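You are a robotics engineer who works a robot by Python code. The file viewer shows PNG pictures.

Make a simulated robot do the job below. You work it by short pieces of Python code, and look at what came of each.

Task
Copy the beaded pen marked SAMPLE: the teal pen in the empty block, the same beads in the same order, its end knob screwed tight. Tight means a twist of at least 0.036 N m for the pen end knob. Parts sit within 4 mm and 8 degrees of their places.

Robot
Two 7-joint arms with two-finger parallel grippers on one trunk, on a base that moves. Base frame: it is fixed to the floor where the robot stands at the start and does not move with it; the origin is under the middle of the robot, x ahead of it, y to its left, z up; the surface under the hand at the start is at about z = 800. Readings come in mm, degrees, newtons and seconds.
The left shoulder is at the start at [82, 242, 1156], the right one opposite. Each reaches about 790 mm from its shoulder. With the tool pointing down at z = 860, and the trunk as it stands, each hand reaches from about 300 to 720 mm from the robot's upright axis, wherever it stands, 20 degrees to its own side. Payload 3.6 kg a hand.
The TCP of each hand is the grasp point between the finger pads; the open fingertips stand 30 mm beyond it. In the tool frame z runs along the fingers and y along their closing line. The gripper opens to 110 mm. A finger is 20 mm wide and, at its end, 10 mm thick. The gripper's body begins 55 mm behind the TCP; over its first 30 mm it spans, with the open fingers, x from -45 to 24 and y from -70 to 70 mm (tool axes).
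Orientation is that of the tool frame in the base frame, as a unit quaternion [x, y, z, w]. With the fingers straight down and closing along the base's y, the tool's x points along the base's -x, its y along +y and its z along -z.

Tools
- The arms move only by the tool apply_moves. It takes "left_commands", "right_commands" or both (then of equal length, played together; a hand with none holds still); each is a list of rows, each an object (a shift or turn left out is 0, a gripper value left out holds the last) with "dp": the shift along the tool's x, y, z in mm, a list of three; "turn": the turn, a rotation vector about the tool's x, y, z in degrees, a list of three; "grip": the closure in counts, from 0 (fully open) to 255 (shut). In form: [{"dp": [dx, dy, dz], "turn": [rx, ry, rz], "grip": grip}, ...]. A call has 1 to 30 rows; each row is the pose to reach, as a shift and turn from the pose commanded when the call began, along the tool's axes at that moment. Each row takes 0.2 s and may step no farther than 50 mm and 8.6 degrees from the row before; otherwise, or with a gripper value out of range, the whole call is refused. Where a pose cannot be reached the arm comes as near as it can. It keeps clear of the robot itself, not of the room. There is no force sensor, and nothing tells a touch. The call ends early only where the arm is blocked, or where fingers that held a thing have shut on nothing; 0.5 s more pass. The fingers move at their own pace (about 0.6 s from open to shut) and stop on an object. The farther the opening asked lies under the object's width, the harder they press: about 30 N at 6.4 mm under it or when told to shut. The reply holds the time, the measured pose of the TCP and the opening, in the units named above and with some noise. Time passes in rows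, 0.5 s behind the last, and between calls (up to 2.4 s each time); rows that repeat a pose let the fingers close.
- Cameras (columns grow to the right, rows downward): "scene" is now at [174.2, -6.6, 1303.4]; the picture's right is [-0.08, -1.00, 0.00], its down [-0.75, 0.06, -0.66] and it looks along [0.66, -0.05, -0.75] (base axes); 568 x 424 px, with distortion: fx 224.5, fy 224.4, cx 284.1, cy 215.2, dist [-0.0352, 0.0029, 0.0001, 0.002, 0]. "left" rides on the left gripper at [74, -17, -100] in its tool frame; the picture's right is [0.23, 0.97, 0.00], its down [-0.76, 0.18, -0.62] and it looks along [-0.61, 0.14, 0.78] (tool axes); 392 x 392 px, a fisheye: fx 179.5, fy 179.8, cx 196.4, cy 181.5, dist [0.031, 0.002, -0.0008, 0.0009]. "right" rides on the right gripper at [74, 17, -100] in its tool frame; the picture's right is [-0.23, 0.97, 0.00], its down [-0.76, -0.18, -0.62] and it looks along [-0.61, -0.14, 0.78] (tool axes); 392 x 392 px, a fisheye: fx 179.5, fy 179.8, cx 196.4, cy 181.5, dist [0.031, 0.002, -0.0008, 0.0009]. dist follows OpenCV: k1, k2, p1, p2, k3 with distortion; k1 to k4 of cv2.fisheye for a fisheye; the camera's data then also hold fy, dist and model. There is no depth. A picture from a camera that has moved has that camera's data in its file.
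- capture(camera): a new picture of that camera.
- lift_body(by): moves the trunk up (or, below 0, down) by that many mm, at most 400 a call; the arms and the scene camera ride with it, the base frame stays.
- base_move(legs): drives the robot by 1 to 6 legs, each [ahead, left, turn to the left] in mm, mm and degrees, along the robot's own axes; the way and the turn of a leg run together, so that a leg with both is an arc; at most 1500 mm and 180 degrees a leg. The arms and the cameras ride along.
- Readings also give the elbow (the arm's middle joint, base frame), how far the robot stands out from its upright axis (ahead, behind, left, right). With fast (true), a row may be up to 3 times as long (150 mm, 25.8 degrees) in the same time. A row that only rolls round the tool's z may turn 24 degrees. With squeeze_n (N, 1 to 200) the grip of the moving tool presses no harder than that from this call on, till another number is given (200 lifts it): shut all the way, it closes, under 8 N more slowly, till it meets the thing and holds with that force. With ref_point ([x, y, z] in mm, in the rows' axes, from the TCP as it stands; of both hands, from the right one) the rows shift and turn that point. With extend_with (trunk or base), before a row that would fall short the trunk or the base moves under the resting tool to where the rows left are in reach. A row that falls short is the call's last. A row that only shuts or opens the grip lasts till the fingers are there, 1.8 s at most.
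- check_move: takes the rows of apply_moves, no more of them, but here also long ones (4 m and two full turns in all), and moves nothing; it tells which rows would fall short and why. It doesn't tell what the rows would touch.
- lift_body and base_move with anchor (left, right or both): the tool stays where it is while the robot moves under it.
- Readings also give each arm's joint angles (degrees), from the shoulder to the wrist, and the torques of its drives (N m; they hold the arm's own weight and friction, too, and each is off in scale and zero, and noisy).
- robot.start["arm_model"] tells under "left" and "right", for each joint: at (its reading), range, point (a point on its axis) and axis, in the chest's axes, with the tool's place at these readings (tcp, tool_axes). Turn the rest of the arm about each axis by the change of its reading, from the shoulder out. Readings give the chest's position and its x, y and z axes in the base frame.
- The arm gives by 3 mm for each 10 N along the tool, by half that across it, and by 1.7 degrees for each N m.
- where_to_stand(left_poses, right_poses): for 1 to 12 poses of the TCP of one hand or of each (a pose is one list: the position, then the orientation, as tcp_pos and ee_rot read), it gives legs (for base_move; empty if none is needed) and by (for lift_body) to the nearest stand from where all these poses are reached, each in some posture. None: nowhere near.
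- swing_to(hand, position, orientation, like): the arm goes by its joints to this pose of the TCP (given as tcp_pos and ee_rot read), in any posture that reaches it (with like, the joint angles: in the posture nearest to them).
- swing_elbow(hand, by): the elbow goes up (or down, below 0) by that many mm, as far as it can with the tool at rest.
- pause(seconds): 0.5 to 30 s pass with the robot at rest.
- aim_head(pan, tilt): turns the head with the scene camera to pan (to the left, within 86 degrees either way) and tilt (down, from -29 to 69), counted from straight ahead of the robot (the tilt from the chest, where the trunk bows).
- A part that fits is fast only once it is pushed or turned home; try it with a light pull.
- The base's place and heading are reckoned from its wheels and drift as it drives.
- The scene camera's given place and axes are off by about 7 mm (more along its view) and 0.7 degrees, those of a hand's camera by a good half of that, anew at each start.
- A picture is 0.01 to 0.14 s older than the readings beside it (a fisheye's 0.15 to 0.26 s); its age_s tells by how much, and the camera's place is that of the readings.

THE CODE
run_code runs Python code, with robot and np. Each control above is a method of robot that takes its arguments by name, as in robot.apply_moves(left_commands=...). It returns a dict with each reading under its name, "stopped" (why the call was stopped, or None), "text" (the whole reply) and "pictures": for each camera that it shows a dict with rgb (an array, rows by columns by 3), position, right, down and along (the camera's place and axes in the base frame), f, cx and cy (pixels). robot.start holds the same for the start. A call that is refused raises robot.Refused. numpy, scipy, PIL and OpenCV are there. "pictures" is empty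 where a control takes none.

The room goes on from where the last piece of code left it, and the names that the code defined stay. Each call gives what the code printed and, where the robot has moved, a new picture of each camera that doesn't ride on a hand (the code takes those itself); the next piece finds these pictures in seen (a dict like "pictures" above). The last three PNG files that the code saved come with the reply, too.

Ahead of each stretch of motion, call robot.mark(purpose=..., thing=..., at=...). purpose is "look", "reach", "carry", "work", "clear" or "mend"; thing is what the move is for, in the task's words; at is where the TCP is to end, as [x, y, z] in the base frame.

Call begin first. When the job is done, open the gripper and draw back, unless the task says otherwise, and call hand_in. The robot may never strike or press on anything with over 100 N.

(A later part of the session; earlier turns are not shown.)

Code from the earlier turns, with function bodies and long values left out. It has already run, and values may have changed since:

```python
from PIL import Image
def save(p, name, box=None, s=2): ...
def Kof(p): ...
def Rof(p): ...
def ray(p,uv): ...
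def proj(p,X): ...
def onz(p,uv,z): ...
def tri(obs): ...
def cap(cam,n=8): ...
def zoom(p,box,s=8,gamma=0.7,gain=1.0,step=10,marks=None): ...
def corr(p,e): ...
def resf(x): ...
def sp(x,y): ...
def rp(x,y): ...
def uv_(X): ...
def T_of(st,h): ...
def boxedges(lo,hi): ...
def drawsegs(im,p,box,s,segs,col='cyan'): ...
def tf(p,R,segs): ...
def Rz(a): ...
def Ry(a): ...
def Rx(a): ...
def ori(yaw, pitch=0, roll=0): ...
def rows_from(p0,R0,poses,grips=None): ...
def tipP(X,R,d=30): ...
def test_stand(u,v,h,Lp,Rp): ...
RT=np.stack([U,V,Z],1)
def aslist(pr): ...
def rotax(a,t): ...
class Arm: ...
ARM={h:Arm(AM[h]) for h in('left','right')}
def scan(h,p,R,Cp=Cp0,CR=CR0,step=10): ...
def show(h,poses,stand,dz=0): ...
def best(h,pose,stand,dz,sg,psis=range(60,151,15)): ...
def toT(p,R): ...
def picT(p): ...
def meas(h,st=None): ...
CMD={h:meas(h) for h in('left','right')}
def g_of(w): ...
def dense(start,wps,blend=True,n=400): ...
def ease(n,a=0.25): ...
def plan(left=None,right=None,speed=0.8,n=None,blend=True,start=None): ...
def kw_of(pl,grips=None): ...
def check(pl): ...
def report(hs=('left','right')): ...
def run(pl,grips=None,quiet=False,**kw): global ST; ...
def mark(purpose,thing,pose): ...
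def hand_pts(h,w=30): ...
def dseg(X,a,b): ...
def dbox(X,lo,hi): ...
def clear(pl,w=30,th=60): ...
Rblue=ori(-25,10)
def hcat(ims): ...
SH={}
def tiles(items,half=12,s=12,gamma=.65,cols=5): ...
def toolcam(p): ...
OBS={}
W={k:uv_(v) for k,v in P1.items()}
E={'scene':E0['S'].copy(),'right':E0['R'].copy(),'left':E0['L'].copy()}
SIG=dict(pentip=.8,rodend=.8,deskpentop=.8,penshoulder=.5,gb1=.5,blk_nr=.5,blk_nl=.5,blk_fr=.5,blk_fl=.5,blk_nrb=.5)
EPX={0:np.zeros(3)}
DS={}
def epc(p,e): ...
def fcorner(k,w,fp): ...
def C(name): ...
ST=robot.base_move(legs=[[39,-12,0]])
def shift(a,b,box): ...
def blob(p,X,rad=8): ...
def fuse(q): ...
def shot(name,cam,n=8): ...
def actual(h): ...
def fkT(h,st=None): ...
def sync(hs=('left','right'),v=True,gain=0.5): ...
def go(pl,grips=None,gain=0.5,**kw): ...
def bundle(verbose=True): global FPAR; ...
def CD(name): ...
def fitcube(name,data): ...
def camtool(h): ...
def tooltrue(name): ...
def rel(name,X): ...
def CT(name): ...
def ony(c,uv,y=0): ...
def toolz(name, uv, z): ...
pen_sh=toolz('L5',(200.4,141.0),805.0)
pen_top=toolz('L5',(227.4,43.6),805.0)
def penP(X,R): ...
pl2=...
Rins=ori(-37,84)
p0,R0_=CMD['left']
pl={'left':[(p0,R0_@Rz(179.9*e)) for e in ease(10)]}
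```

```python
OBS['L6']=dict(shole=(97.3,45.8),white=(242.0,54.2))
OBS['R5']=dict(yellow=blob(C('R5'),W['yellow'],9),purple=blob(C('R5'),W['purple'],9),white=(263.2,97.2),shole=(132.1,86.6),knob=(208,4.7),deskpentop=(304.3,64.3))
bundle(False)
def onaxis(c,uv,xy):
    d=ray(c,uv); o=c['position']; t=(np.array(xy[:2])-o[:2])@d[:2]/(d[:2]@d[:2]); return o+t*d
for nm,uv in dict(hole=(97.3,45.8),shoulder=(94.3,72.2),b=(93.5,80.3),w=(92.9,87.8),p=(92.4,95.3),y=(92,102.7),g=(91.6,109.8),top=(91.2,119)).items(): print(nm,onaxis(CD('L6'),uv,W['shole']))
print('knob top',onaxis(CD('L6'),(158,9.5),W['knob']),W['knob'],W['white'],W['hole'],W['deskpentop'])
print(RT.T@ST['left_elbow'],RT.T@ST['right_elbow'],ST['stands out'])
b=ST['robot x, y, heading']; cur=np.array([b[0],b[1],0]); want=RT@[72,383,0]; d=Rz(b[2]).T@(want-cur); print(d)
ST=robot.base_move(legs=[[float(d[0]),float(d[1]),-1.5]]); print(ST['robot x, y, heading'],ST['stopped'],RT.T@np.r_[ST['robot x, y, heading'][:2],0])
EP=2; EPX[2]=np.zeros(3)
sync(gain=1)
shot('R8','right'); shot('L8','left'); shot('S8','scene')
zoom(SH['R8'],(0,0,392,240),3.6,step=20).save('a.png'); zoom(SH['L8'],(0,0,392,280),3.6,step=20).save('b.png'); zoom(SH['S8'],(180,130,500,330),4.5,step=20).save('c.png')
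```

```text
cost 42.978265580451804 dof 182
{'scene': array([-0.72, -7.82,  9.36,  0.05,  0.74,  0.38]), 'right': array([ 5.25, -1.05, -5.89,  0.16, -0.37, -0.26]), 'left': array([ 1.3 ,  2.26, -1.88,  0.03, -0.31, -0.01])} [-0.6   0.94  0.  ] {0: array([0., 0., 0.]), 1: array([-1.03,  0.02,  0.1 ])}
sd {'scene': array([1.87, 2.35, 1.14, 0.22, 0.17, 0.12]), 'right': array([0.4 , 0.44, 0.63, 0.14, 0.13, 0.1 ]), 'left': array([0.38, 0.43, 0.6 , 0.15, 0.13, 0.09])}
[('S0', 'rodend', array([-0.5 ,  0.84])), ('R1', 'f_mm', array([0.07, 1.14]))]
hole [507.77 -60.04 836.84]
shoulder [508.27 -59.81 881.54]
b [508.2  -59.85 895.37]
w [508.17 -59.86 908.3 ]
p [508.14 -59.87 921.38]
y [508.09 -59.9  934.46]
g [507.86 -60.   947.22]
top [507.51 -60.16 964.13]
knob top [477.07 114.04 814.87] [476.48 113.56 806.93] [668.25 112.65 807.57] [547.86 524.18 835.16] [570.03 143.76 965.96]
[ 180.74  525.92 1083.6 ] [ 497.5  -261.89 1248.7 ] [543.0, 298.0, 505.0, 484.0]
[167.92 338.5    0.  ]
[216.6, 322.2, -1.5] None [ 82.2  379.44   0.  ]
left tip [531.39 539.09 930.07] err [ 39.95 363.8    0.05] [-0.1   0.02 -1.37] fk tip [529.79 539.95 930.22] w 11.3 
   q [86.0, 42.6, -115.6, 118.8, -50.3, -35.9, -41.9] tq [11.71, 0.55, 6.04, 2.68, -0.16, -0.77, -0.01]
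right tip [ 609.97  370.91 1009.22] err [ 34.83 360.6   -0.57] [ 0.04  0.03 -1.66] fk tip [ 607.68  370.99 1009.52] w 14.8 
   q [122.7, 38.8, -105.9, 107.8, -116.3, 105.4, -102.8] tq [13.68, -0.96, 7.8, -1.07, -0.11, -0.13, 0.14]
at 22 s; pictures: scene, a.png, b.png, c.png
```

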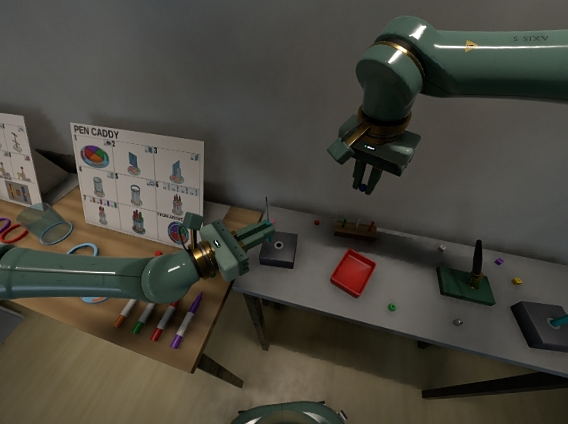

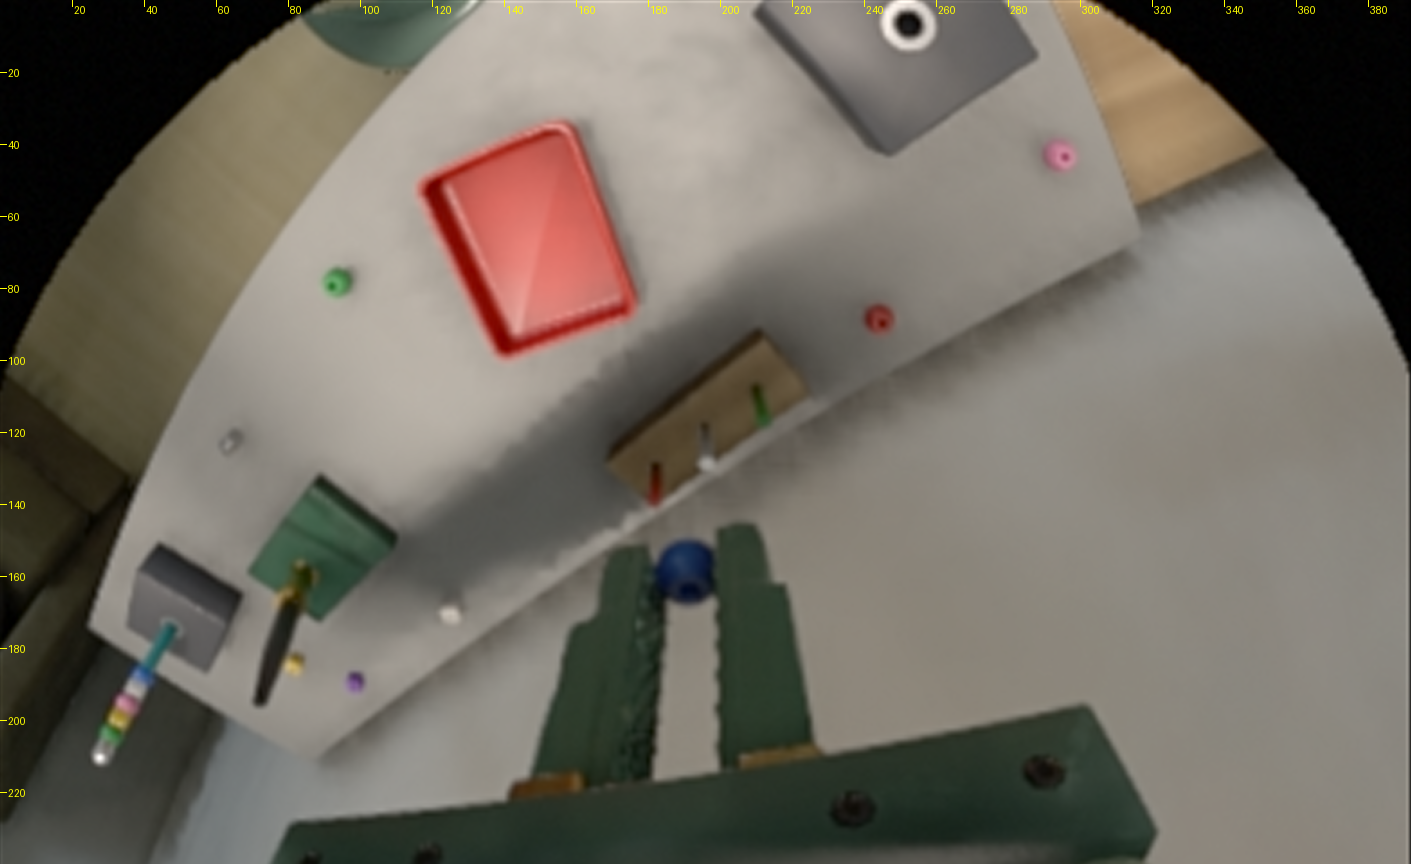

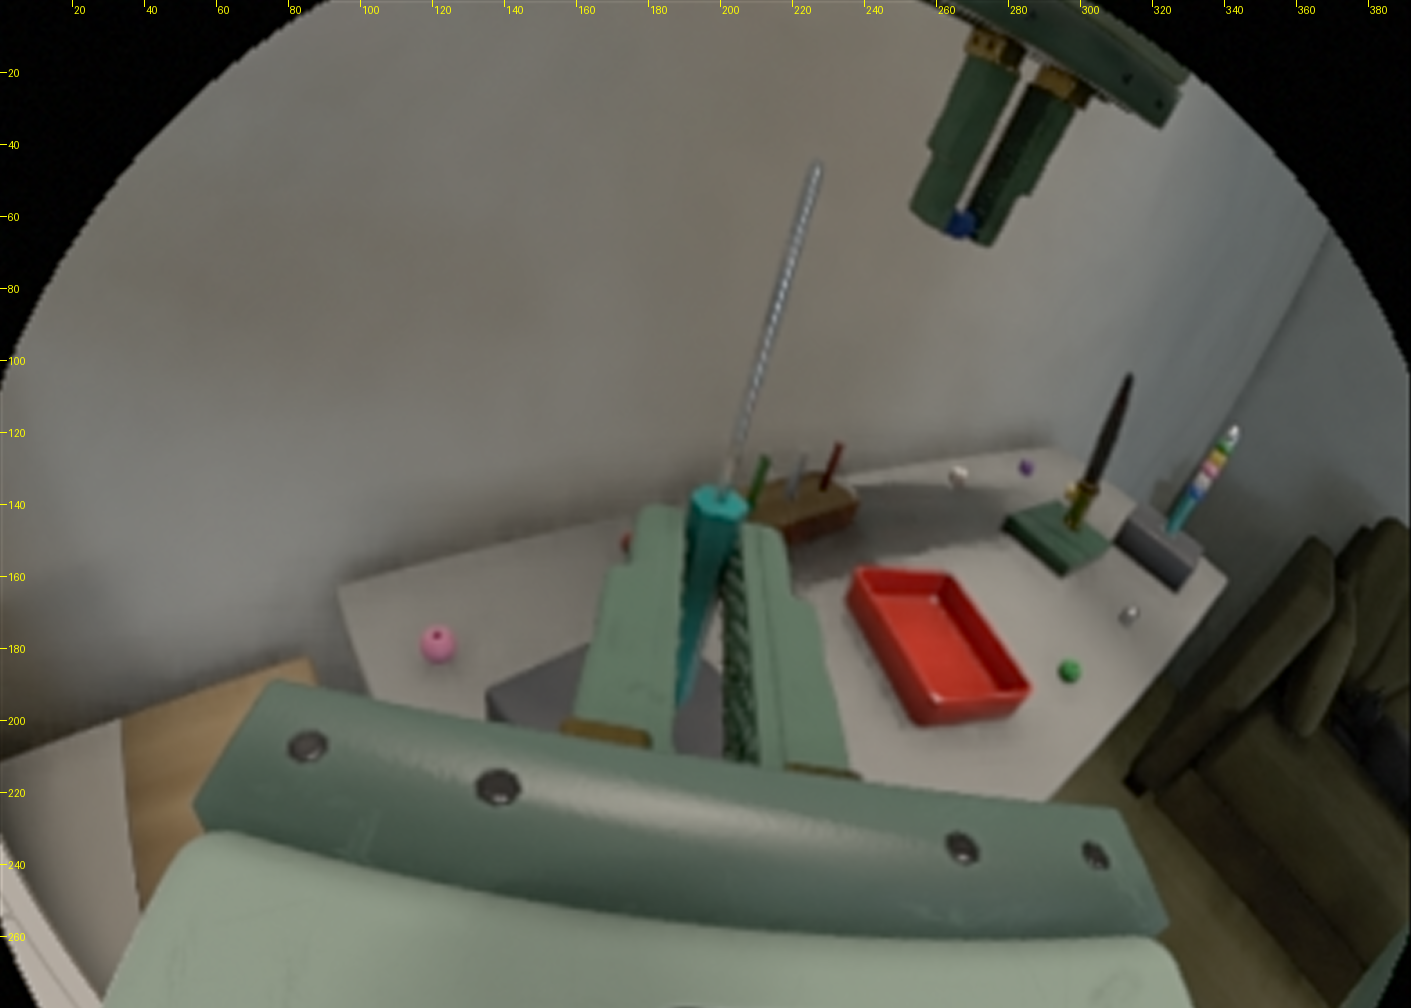

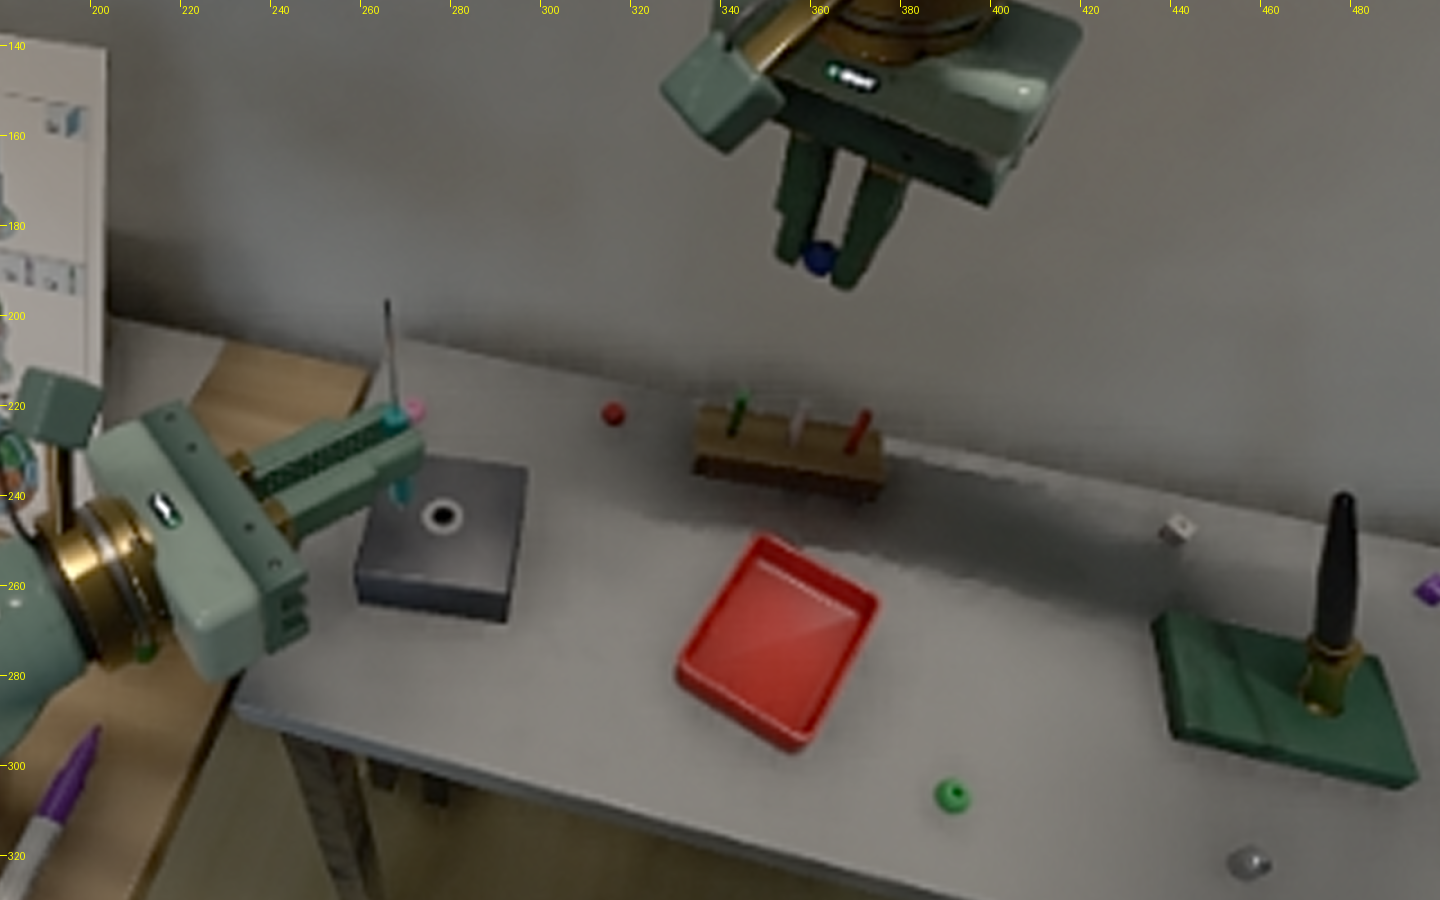

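```python
def blob2(p,uv,r):
    a=p['frgb']+8; ch=a/a.sum(2,keepdims=True); yy,xx=np.mgrid[:a.shape[0],:a.shape[1]]; uv=np.array(uv,float)
    for it in range(3):
        d=np.hypot(xx-uv[0],yy-uv[1]); ring=(d>r+1.5)&(d<r+3.5); bg=np.median(a[ring],0); m=d<r+1.5
        s=np.linalg.norm(a[m]-bg,axis=1); top=np.percentile(s[d[m]<r*.8],30); w=np.clip((s/top-0.3)/0.4,0,1)
        uv=np.array([(w*xx[m]).sum(),(w*yy[m]).sum()])/w.sum()
    return uv
def s8(x,y): return (180+x/4.5,130+y/4.5)
def h8(x,y): return (x/3.6,y/3.6)
OBS['R8']=dict(green=blob2(SH['R8'],h8(337,282),4.2),red=blob2(SH['R8'],h8(879,319),4.2),pink=blob2(SH['R8'],h8(1060,156),4.7),hole=h8(908.5,24),knob=h8(230.5,441.5),white=h8(451,611),purple=blob2(SH['R8'],h8(355,682),3),shole=h8(170,631),deskpentop=h8(260.5,700))
OBS['L8']=dict(pink=blob2(SH['L8'],h8(438,644),5.2),green=blob2(SH['L8'],h8(1069,671),3.2),white=h8(958.5,477),purple=blob2(SH['L8'],h8(1026,467),2.3),knob=h8(1129,615.5),deskpentop=h8(1129.5,376))
OBS['S8']=dict(hole=s8(442.5,516),red=blob2(SH['S8'],s8(613,414),2.7),green=blob2(SH['S8'],s8(953,795),4),white=s8(1177,529),knob=s8(1249,863),deskpentop=s8(1344,500),purple=blob2(SH['S8'],s8(1432,589),3.5),yellow=blob2(SH['S8'],(517,281),4.2))
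tiles([(s+k,SH[s],v) for s in('R8','L8','S8') for k,v in OBS[s].items()],half=10,s=11,cols=6).save('a.png')
bundle()
```

```text
cost 58.107263193329494 dof 228
{'scene': array([ 0.88, -8.22,  9.94,  0.02,  0.65,  0.41]), 'right': array([ 4.86, -0.77, -6.  ,  0.24, -0.24, -0.24]), 'left': array([ 1.22,  2.08, -1.95, -0.07, -0.3 ,  0.03])} [-0.6   0.93 -0.09] {0: array([0., 0., 0.]), 1: array([-1.2 ,  0.18,  0.09]), 2: array([-2.87, -1.1 ,  0.16])}
sd {'scene': array([1.23, 1.84, 1.03, 0.18, 0.12, 0.11]), 'right': array([0.33, 0.4 , 0.6 , 0.12, 0.1 , 0.09]), 'left': array([0.28, 0.36, 0.55, 0.11, 0.09, 0.08])}
purple [663.02 -25.69 806.36] [0.86 0.67 0.81]
yellow [612.7  -49.37 807.61] [0.84 0.68 1.05]
blue [642.94 -92.26 807.62] [1.2  0.97 1.69]
green [474.61 248.25 805.85] [0.65 0.55 0.74]
knob [476.12 113.67 808.19] [0.68 0.59 0.81]
pink [638.3  570.8  806.37] [1.02 1.01 1.01]
red [669.15 446.63 805.99] [1.   0.84 0.98]
hole [547.99 524.74 835.36] [0.9  0.89 0.91]
shole [507.53 -59.56 837.68] [0.69 0.66 0.77]
pentip [666.66 233.88 805.74] [2.36 1.08 3.12]
penshoulder [593.68 219.38 806.32] [0.98 0.64 1.55]
rodend [523.95 205.28 806.66] [0.79 0.68 2.65]
deskpentop [569.63 143.93 965.92] [0.85 0.71 0.77]
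gb1 [535.55 134.44 817.74] [2.07 0.97 2.83]
blk_nr [511.43 479.36 833.01] [2.07 2.1  2.84]
blk_nl [502.52 560.   833.22] [2.25 2.78 3.15]
blk_fr [592.36 488.24 834.12] [2.67 2.35 3.03]
blk_fl [582.74 567.17 834.85] [3.   3.05 3.41]
blk_nrb [511.31 478.13 802.87] [2.15 2.19 3.14]
white [667.59 113.14 808.36] [0.83 0.62 0.7 ]
L3 [0.85 0.12 0.77] [-0.04 -0.08 -0.05]
L6 [0.15 0.49 0.3 ] [-0.04  0.04  0.02]
R5 [-0.2  -0.17 -0.42] [ 0.03  0.01 -0.12]
R8 [-0.05  0.11  0.29] [0.03 0.06 0.01]
L8 [-0.1   0.21 -0.51] [-0.05 -0.03  0.07]
S8 [ 0.14 -0.32 -0.16] [-0.01  0.08 -0.02]
[('S0', 'rodend', array([-0.55,  0.85])), ('R1', 'f_mm', array([0.09, 1.14])), ('R8', 'shole', array([ 0.22, -0.79]))]
at 22 s; pictures: a.png
```

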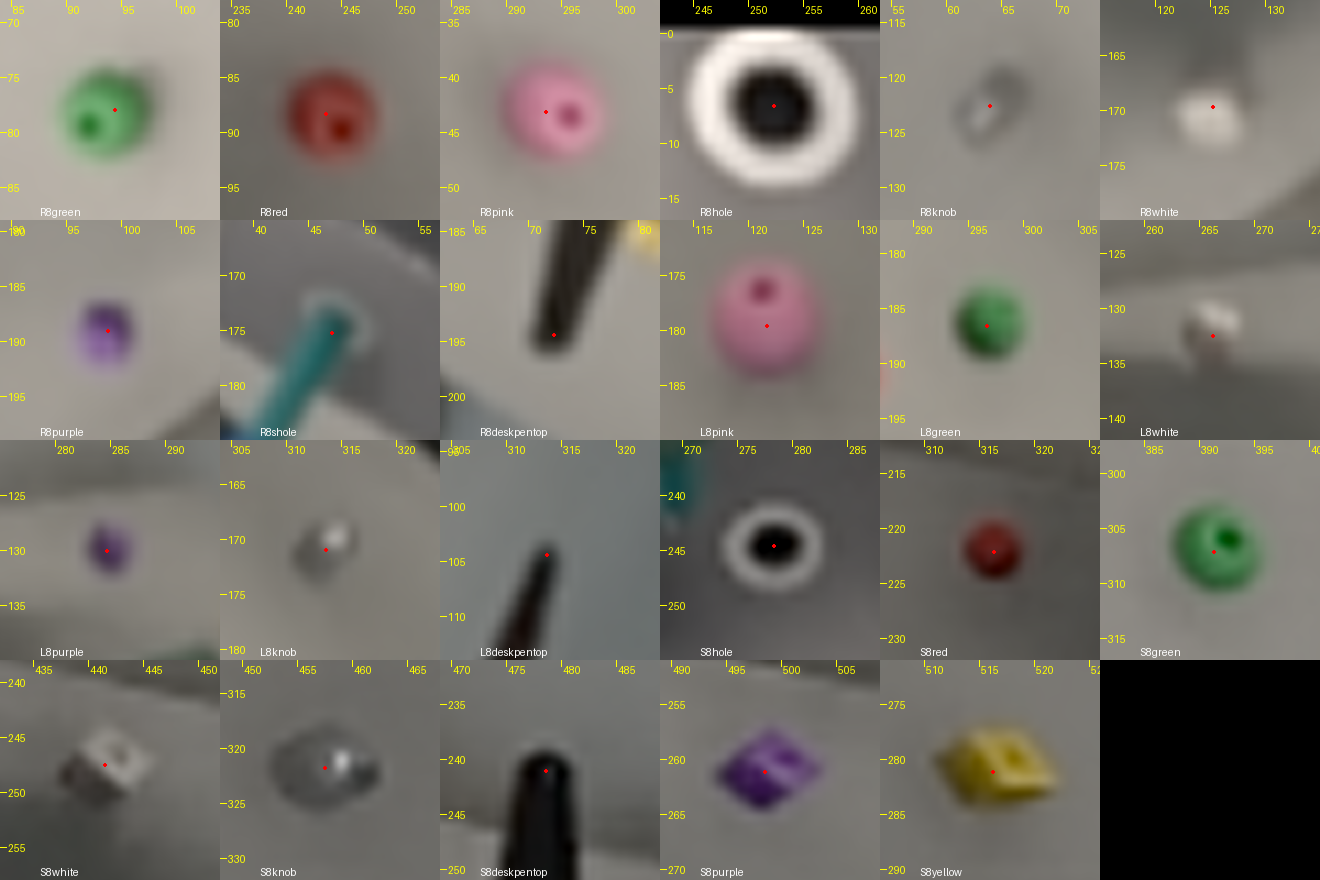

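```python
OBS['R8'].update(green=(93.7,78.3),red=(244.1,88.6),pink=(294.4,43.2),shole=(47.6,174.8)); OBS['L8'].update(pink=(121.6,178.8),green=(297.1,186.4),purple=(284.9,129.9))
OBS['S8'].update(green=(391.7,306.7),purple=(498.4,260.8),yellow=(516.6,280.8))
bundle(False)
def CinT(name,h,pose=None):
    # any picture's camera expressed in hand h's tool frame (no epoch correction needed)
    q=corr(SH[name],E[SH[name]['cam']]); p,R=pose if pose is not None else SH[name]['tools'][h]
    q['position']=R.T@(q['position']-p)
    for k in('right','down','along'): q[k]=R.T@q[k]
    return q
c4=CinT('S4','left',toolcam(SH['L6'])); c5=CinT('S5','left',toolcam(SH['L7'])); cl=CT('L8')
print('rodtop',tri([(cl,(227.3,44.3)),(c4,(263.6,253.8)),(c5,(266.6,196.7))]))
print('shoulder',tri([(cl,(200.0,139.2)),(c5,(268.1,222.4))]))
print('tip',ony(c4,(272,205.3)), ony(c4,(270.6,210.5)), ony(c5,(269.8,240.5)))
print(W['hole'],rel('L8',W['hole']),rel('R8',W['hole']))
hcat([zoom(SH['L8'],(210,35,240,65),16,step=5),zoom(SH['L8'],(185,125,215,155),16,step=5),zoom(SH['L5'],(210,35,240,65),16,step=5)]).save('a.png')
```

```text
cost 54.82708814011278 dof 228
{'scene': array([ 1.1 , -7.56,  9.44,  0.12,  0.64,  0.47]), 'right': array([ 4.94, -1.04, -6.15,  0.14, -0.27, -0.22]), 'left': array([ 1.2 ,  1.97, -2.25, -0.13, -0.3 ,  0.06])} [-0.58  0.97 -0.11] {0: array([0., 0., 0.]), 1: array([-1.01,  0.22,  0.08]), 2: array([-2.76, -0.5 ,  0.18])}
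sd {'scene': array([1.23, 1.83, 1.02, 0.18, 0.12, 0.11]), 'right': array([0.33, 0.39, 0.6 , 0.12, 0.1 , 0.09]), 'left': array([0.28, 0.36, 0.55, 0.11, 0.08, 0.08])}
[('S0', 'rodend', array([-0.58,  0.84])), ('R1', 'f_mm', array([0.07, 1.17])), ('R8', 'deskpentop', array([-0.24,  0.71])), ('S8', 'deskpentop', array([-0.05, -0.8 ]))]
rodtop (array([87.93, -0.16, 17.35]), [array([-0.2, -0.4]), array([-0.1, -0.6]), array([-0.5, -0.5])])
shoulder (array([15.89,  0.43, 24.4 ]), [array([0.2, 0.5]), array([-0. , -0.2])])
tip [-57.33   0.    32.82] [-44.71   0.    30.27] [-49.51   0.    32.16]
[548.23 524.72 836.16] [551.55 524.81 836.91] [551.4  525.   836.29]
at 22 s; pictures: a.png
```

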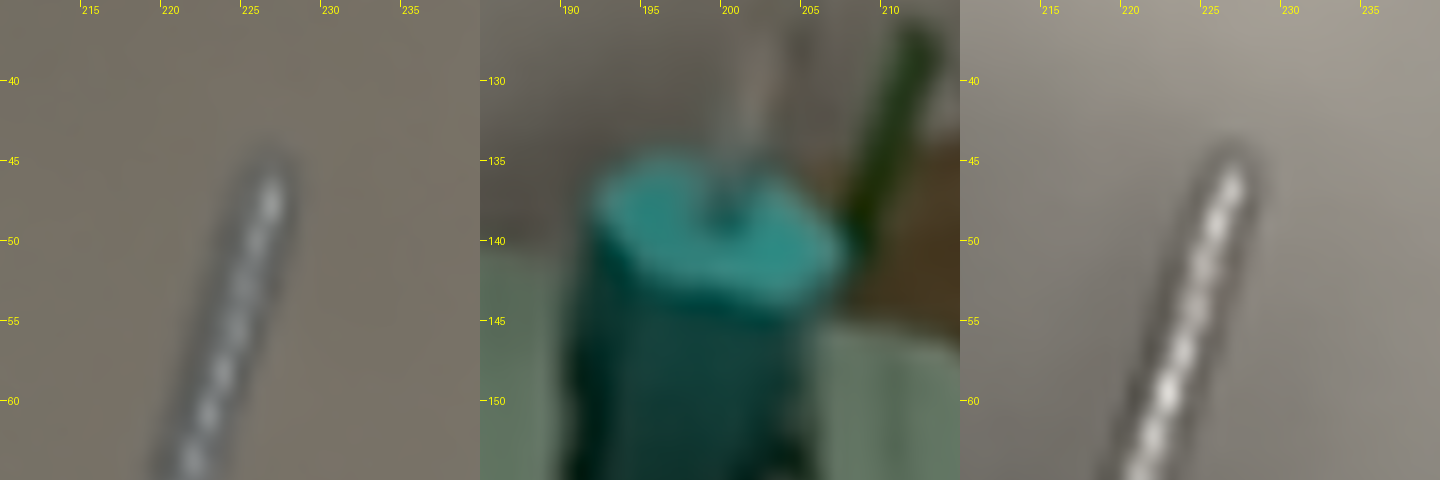

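```python
e=EPX[2].copy(); Re=Rz(e[2]); c0=np.array([550,400,0.]); te=c0+np.r_[e[:2],0]-Re@c0
cv=lambda pr:(Re@pr[0]+te,Re@pr[1])
RT=RT@Re.T; tT=-RT@te
for k in('R8','L8','S8'):
    q=epc(SH[k],e)
    for f_ in('tool','cmd','raw'):
        if f_ in q: q[f_]=cv(q[f_])
    q['tools']={h:cv(v) for h,v in q['tools'].items()}; SH[k]=q
for h in CMD: CMD[h]=cv(CMD[h])
EPX[2]=np.zeros(3); sync(gain=0)
PT=np.array([-57.4,0,32.1]); PR=np.array([87.9,0,17.3]); PS=np.array([15.9,0,24.6])
Rins=ori(-38.4,90-5.85)@Rz(180)
print(Rins@(PR-PT)/np.linalg.norm(PR-PT))
def ptP(X,R,pt): return (np.array(X,float)-R@pt,R)
H=W['hole'].copy()
pl=plan(left=[ptP(H+[0,0,5],Rins,PT)],right=[tipP((616,422,965),ori(-8,10))],n=6)
clear(pl,14); check(pl)
mark('carry','teal pen into the empty block',ptP(H+[0,0,-29],Rins,PT))
go(pl)
shot('R9','right'); shot('L9','left'); shot('S9','scene')
zoom(SH['R9'],(0,0,392,240),3.6,step=20).save('a.png')
p,R=toolcam(SH['L9']); X=[p+R@v for v in(PT,PS,PR)]+[H]
u=proj(C('R9'),H); print(u)
hcat([zoom(SH['R9'],(u[0]-20,0,u[0]+90,80),8,step=5,marks=proj(C('R9'),X)),zoom(SH['S9'],(255,200,300,260),12,step=5,marks=proj(C('S9'),X))]).save('b.png')
```

```text
left tip [528.2  538.53 930.07] err [ 0. -0.  0.] [ 0. -0.  0.] fk tip [526.59 539.39 930.22] w 11.3 
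   q [86.0, 42.6, -115.6, 118.8, -50.3, -35.9, -41.9] tq [11.71, 0.55, 6.04, 2.68, -0.16, -0.77, -0.01]
right tip [ 607.3   370.6  1009.22] err [ 0. -0.  0.] [-0. -0. -0.] fk tip [ 605.02  370.66 1009.52] w 14.8 
   q [122.7, 38.8, -105.9, 107.8, -116.3, 105.4, -102.8] tq [13.68, -0.96, 7.8, -1.07, -0.11, -0.13, 0.14]
[ 0. -0.  1.]
left 6 clear {'block': (33.9, 5)}
right 6 clear {'wall': (47.8, 0)}
every row is in reach
left tip [550.31 523.36 897.38] err [-0.86  0.98 -1.1 ] [-0.08  0.04 -0.14] fk tip [548.75 522.86 898.63] w 11.3 
   q [80.8, 36.7, -113.4, 109.9, -56.5, -35.2, -37.6] tq [12.08, 0.44, 6.42, 2.8, -0.27, -0.8, -0.03]
right tip [614.39 422.59 963.95] err [-1.61  0.59 -1.05] [ 0.23 -0.1   0.14] fk tip [613.49 421.17 964.51] w 14.8 
   q [116.2, 31.7, -106.5, 102.4, -117.7, 96.8, -111.7] tq [15.69, -0.87, 7.69, -1.17, -0.04, -0.03, 0.07]
t 24.2 stopped None chest [272.7, 323.0, 1159.7]
[247.56  32.77]
at 24 s; pictures: scene, a.png, b.png
```

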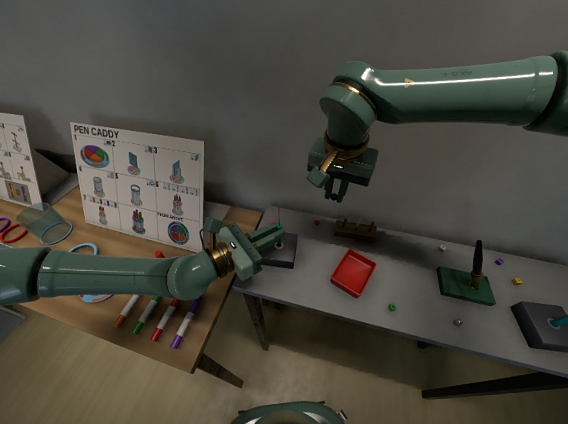

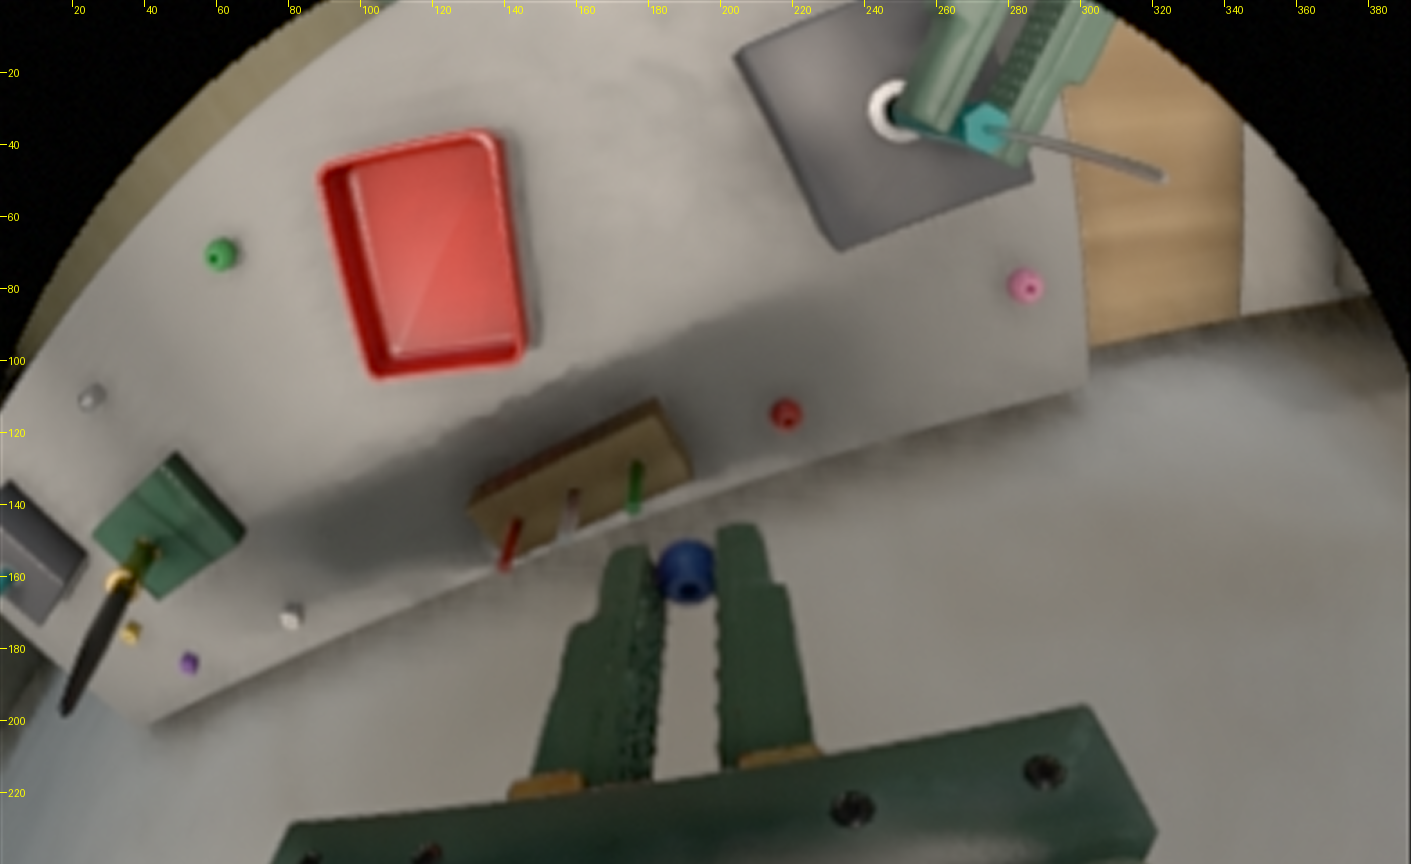

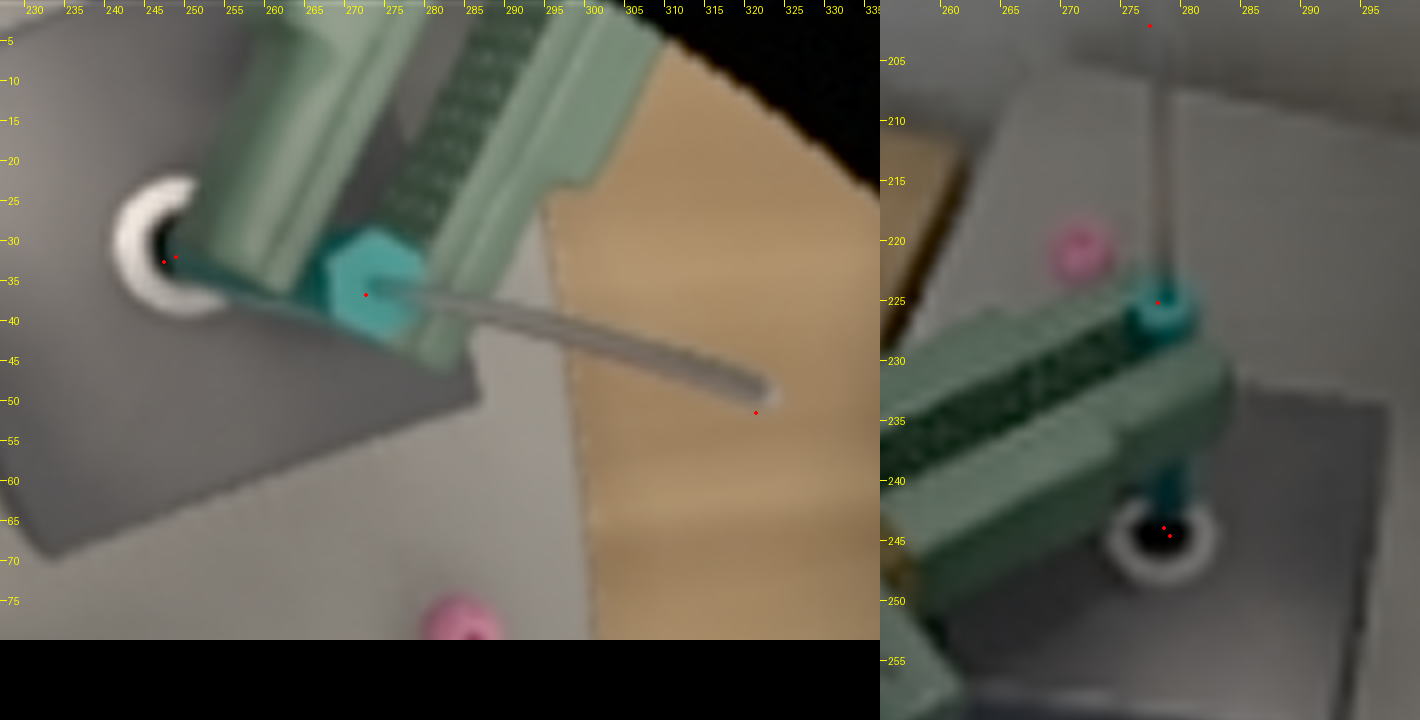

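```python
OBS['R9']=dict(green=h8(221,254.5),red=h8(786,413.5),pink=h8(1025,285.5),hole=(249.9,30.7),knob=h8(91.5,397.5),purple=h8(189,663),sh9=(273.6,35.3),rt9=(323.3,49.3))
OBS['S9']=dict(hole=(278.5,244.6),pink=(271.8,221.2),red=blob(C('S9'),W['red']),green=blob(C('S9'),W['green']),sh9=(278.7,225.6))
OBS['L9']=dict(sh9=(200.0,139.3),rt9=(227.2,45.3),pink=blob(C('L9'),W['pink'],9),green=blob(C('L9'),W['green'],9))
p,R=toolcam(SH['L9']); W['sh9']=p+R@PS; W['rt9']=p+R@PR; SIG['rt9']=.5
tiles([(s+k,SH[s],v) for s in('R9','L9','S9') for k,v in OBS[s].items()],half=11,s=11,cols=6).save('a.png')
bundle(False)
for k in('hole','sh9','rt9'): print(k,W[k])
p,R=tooltrue('L9'); print([p+R@v for v in(PT,PS,PR)]); print(R.T@(W['sh9']-p),R.T@(W['rt9']-p))
for s in('R9','L9','S9'): print(s,Rof(SH[s])@DS[s][:3],DS[s][3:])
```

```text
cost 79.01714251768792 dof 256
{'scene': array([-0.03, -8.28,  9.37,  0.03,  0.72,  0.5 ]), 'right': array([ 5.39, -0.95, -6.15,  0.16, -0.43, -0.24]), 'left': array([ 1.41,  2.21, -2.16, -0.05, -0.37,  0.06])} [-0.59  0.97 -0.14] {0: array([0., 0., 0.]), 1: array([-1.07,  0.01,  0.09]), 2: array([ 0.86, -1.43, -0.02])}
sd {'scene': array([1.12, 1.62, 0.99, 0.16, 0.11, 0.1 ]), 'right': array([0.31, 0.37, 0.58, 0.11, 0.1 , 0.08]), 'left': array([0.27, 0.35, 0.53, 0.1 , 0.08, 0.08])}
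[('S0', 'rodend', array([-0.56,  0.84])), ('R1', 'f_mm', array([0.07, 1.16])), ('R8', 'deskpentop', array([-0.26,  0.72])), ('S8', 'deskpentop', array([-0.08, -0.78]))]
hole [548.42 524.51 835.89]
sh9 [548.37 523.41 913.8 ]
rt9 [548.41 524.28 985.48]
[array([548.83, 523.54, 840.05]), array([548.81, 523.69, 913.73]), array([548.84, 523.79, 986.1 ])]
[15.95  0.49 24.42] [87.22 -0.11 16.72]
R9 [ 0.73 -1.04  0.41] [-0.08 -0.46 -0.  ]
L9 [ 0.24 -0.75 -0.15] [ 0.1  -0.09 -0.07]
S9 [ 0.07 -0.06  0.08] [-0.01  0.02  0.  ]
at 24 s; pictures: a.png
```

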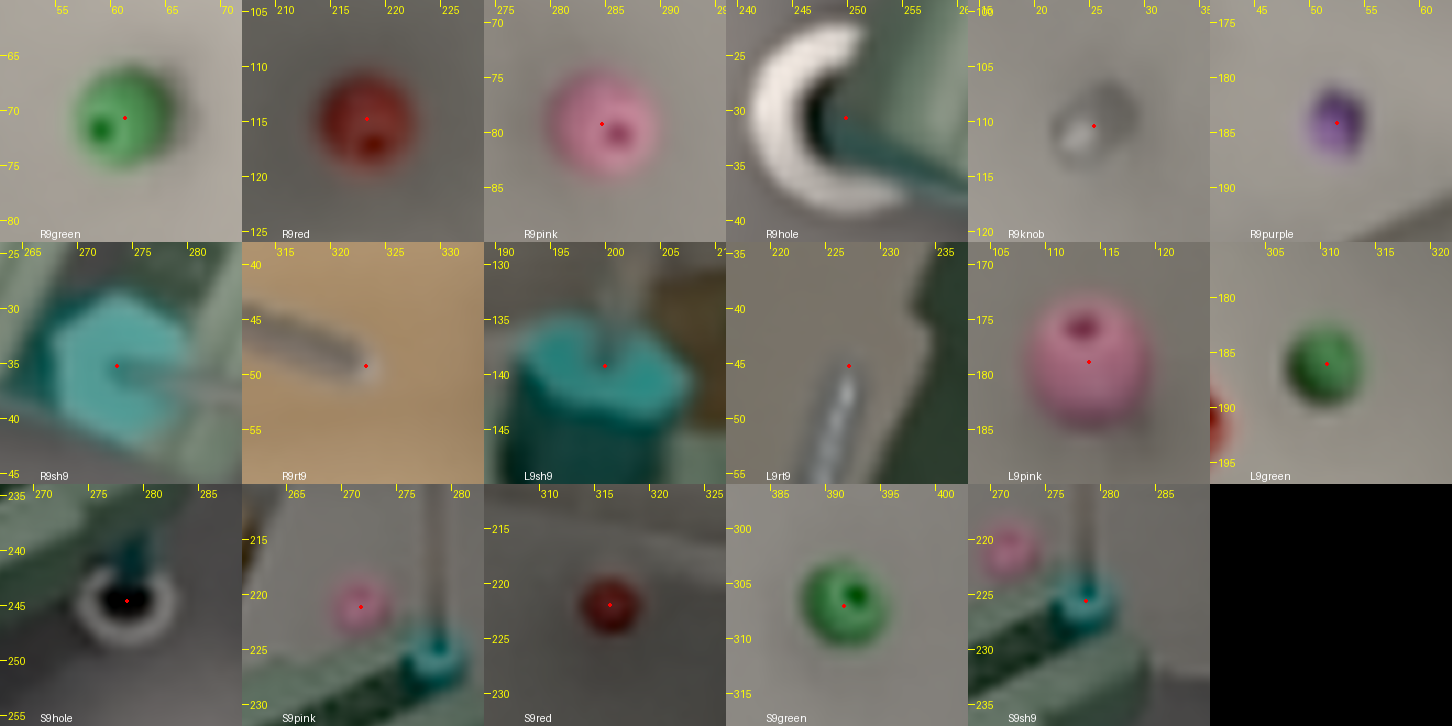

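```python
shot('R9b','right'); shot('L9b','left'); shot('S9b','scene')
print(shift(SH['R9'],SH['R9b'],(275,70,295,90)),shift(SH['R9'],SH['R9b'],(262,25,285,47)),shift(SH['L9'],SH['L9b'],(104,168,124,188)),shift(SH['L9'],SH['L9b'],(300,176,320,196)),shift(SH['S9'],SH['S9b'],(255,218,285,240)))
print(SH['R9b']['raw'][0]-SH['R9']['raw'][0],SH['L9b']['raw'][0]-SH['L9']['raw'][0],SH['R9b']['age_s'],SH['R9']['age_s'])
c=robot.capture(camera='left'); print({k:v for k,v in c.items() if k!='pictures'})
hcat([zoom(SH['R9b'],(235,15,290,55),14,step=5),zoom(SH['R8'],(237,0,267,22),20,step=5)]).save('a.png')
```

```text
[ 0.01 -0.  ] [0.01 0.  ] [0.01 0.03] [-0.01 -0.  ] [-0.01  0.01]
[0. 0. 0.] [0. 0. 0.] 0.223 0.223
{'stopped': None, 'text': 'taken', 'taken': ''}
at 24 s; pictures: a.png
```

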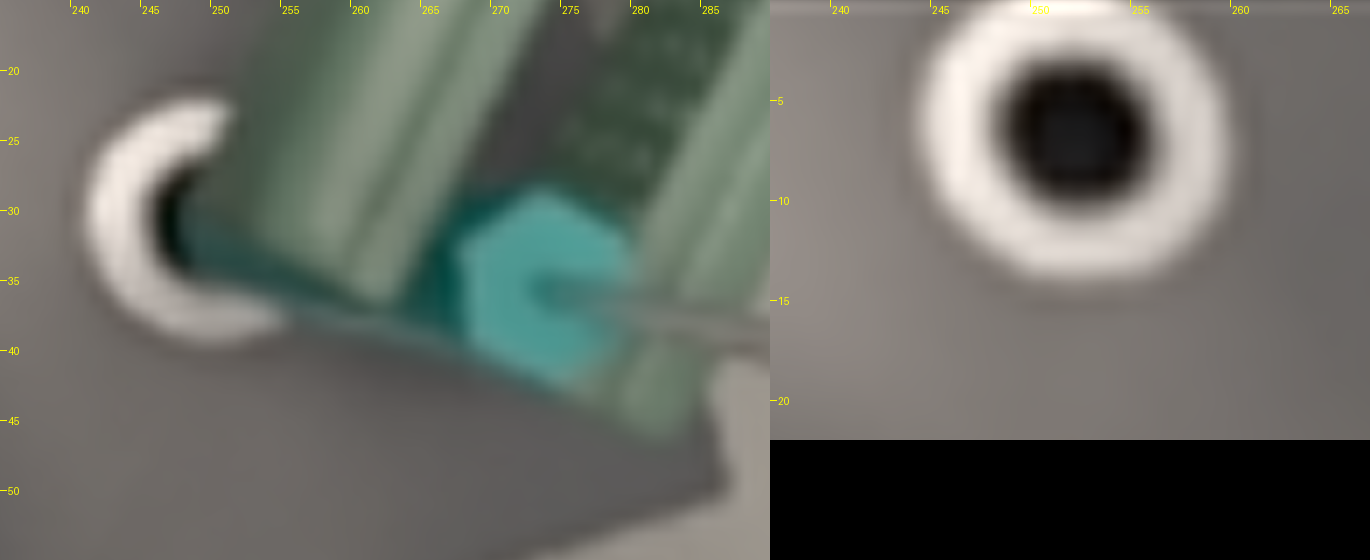

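```python
def steps(h,ds):
    p,R=CMD[h]; return {h:[(p+np.array(d,float),R) for d in ds]}
def jac(h,st=None):
    st=st or ST; p,R,pts,axs=ARM[h].fk(st[h+'_joint angles'],True); M=RT.T@np.array(st['chest axes']).T
    tip=p+26*R[:,2]
    return (np.cross(axs,tip-pts)@M.T)/1000, axs@M.T
def force(h,ref,st=None):
    st=st or ST; Jv,Jw=jac(h,st); d=np.array(st[h+'_joint torques'])-np.array(ref[h+'_joint torques']); w=1/np.array([.5,.5,.3,.3,.1,.1,.05])
    return np.linalg.lstsq(Jv*w[:,None],d*w,rcond=None)[0]   # force the hand exerts
ref=ST
c=np.array([-0.3,1.1,0])
pl=steps('left',[c+[0,0,-z] for z in(1.5,4,7,10,13,16,19,22,25,27,27.5)])
go(pl,gain=0); print('F',force('left',ref))
shot('R10','right'); shot('L10','left'); shot('S10','scene')
hcat([zoom(SH['R10'],(195,0,325,90),7,step=5),zoom(SH['S10'],(255,210,300,270),11,step=5)]).save('a.png')
print('pen in hand shift',shift(SH['L9'],SH['L10'],(190,131,210,150)))
print('block shift scene',shift(SH['S9'],SH['S10'],(283,255,300,272)))
```

```text
left tip [550.3  524.08 880.19] err [-0.14  0.11  9.77] [-0.38 -1.61 -0.01] fk tip [549.8  524.31 881.44] w 11.3 
   q [76.9, 35.8, -112.4, 106.0, -63.9, -36.4, -32.7] tq [3.02, 0.65, -2.57, -0.85, 1.29, 2.83, 0.13]
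t 26.7 stopped None chest [271.7, 323.4, 1159.8]
F [  3.64  -4.51 -22.51]
pen in hand shift [0.08 0.18]
block shift scene [ 0.15 -0.31]
at 27 s; pictures: scene, a.png
```

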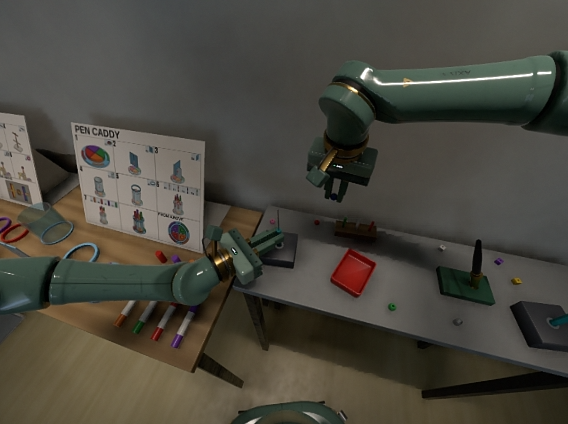

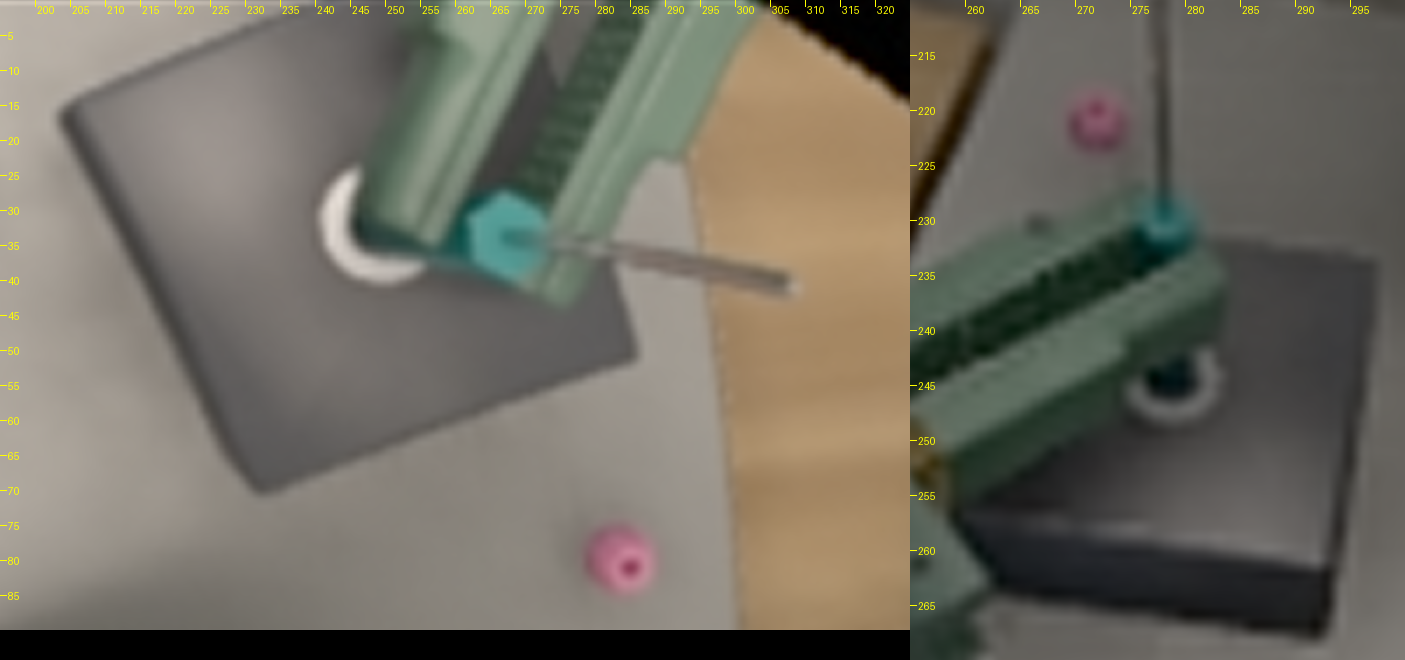

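```python
from scipy.ndimage import map_coordinates
def samp(c,X,order=3):
    uv=proj(c,X.reshape(-1,3)); a=c['frgb']
    return np.stack([map_coordinates(a[:,:,k],[uv[:,1],uv[:,0]],order=order,mode='nearest') for k in range(3)],-1).reshape(X.shape[:-1]+(3,))
def rect(c,X0,half=14,n=420,gamma=.7):
    g=np.linspace(half,-half,n); X=np.stack([X0[0]+g[:,None]+0*g,X0[1]+g[None,:]+0*g[:,None],np.full((n,n),X0[2])],-1)
    return Image.fromarray((255*(np.clip(samp(c,X),0,255)/255)**gamma).astype(np.uint8))
def harm(c,X0,r0=3,r1=9,ar=None):
    X0=X0.copy()
    for it in range(3):
        a=np.radians(np.arange(0,360,3.)); r=np.linspace(r0,r1,121)
        X=X0+np.stack([np.cos(a)[:,None]*r,np.sin(a)[:,None]*r,0*a[:,None]*r],-1); I=samp(c,X).mean(-1)
        th=(np.median(I[:,0])+np.median(I[:,-1]))/2; sg=np.sign(np.median(I[:,-1])-th)
        rr=np.array([r[np.argmax(sg*(i-th)>0)] for i in I])
        F=np.array([(rr*np.exp(1j*k*a)).mean() for k in range(14)]); X0[:2]+=2*np.array([F[1].real,F[1].imag])
    print('r',F[0].real,'c',X0,[(k,round(2*abs(F[k]),2),round(np.degrees(np.angle(F[k]))/k,1)) for k in range(2,13)])
harm(CD('R8'),W['hole']); harm(CD('S8'),W['hole'],2,9); harm(CD('R1'),W['shole']);
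hcat([rect(CD('R8'),W['hole']),rect(CD('R9'),W['hole']),rect(CD('S8'),W['hole'])]).save('a.png')
hcat([rect(CD('R1'),W['shole']),rect(CD('R2'),W['shole']),rect(CD('R3'),W['shole'])]).save('b.png')
hcat([zoom(SH['R3'],(70,0,115,28),14,step=5),zoom(SH['R4'],(20,0,120,70),7,step=5)]).save('c.png')
```

```text
r 6.172083333333334 c [548.53 524.5  835.89] [(2, np.float64(0.01), np.float64(65.0)), (3, np.float64(0.03), np.float64(-22.2)), (4, np.float64(0.07), np.float64(31.8)), (5, np.float64(0.04), np.float64(30.1)), (6, np.float64(0.03), np.float64(2.8)), (7, np.float64(0.04), np.float64(-21.8)), (8, np.float64(0.03), np.float64(0.0)), (9, np.float64(0.02), np.float64(13.5)), (10, np.float64(0.01), np.float64(-17.8)), (11, np.float64(0.02), np.float64(-9.6)), (12, np.float64(0.02), np.float64(2.6))]
r 6.157708333333334 c [548.86 524.8  835.89] [(2, np.float64(0.1), np.float64(-64.2)), (3, np.float64(0.01), np.float64(45.0)), (4, np.float64(0.08), np.float64(38.2)), (5, np.float64(0.06), np.float64(-26.6)), (6, np.float64(0.06), np.float64(-7.5)), (7, np.float64(0.05), np.float64(-6.1)), (8, np.float64(0.03), np.float64(20.3)), (9, np.float64(0.0), np.float64(18.9)), (10, np.float64(0.02), np.float64(14.7)), (11, np.float64(0.01), np.float64(-13.9)), (12, np.float64(0.0), np.float64(3.8))]
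r 4.891666666666667 c [507.25 -58.19 837.23] [(2, np.float64(1.55), np.float64(20.1)), (3, np.float64(0.94), np.float64(-9.0)), (4, np.float64(0.24), np.float64(-20.0)), (5, np.float64(0.3), np.float64(3.0)), (6, np.float64(0.53), np.float64(-9.1)), (7, np.float64(0.42), np.float64(-17.5)), (8, np.float64(0.14), np.float64(21.5)), (9, np.float64(0.14), np.float64(-9.6)), (10, np.float64(0.31), np.float64(-15.3)), (11, np.float64(0.3), np.float64(12.9)), (12, np.float64(0.12), np.float64(6.8))]
at 27 s; pictures: a.png, b.png, c.png
```

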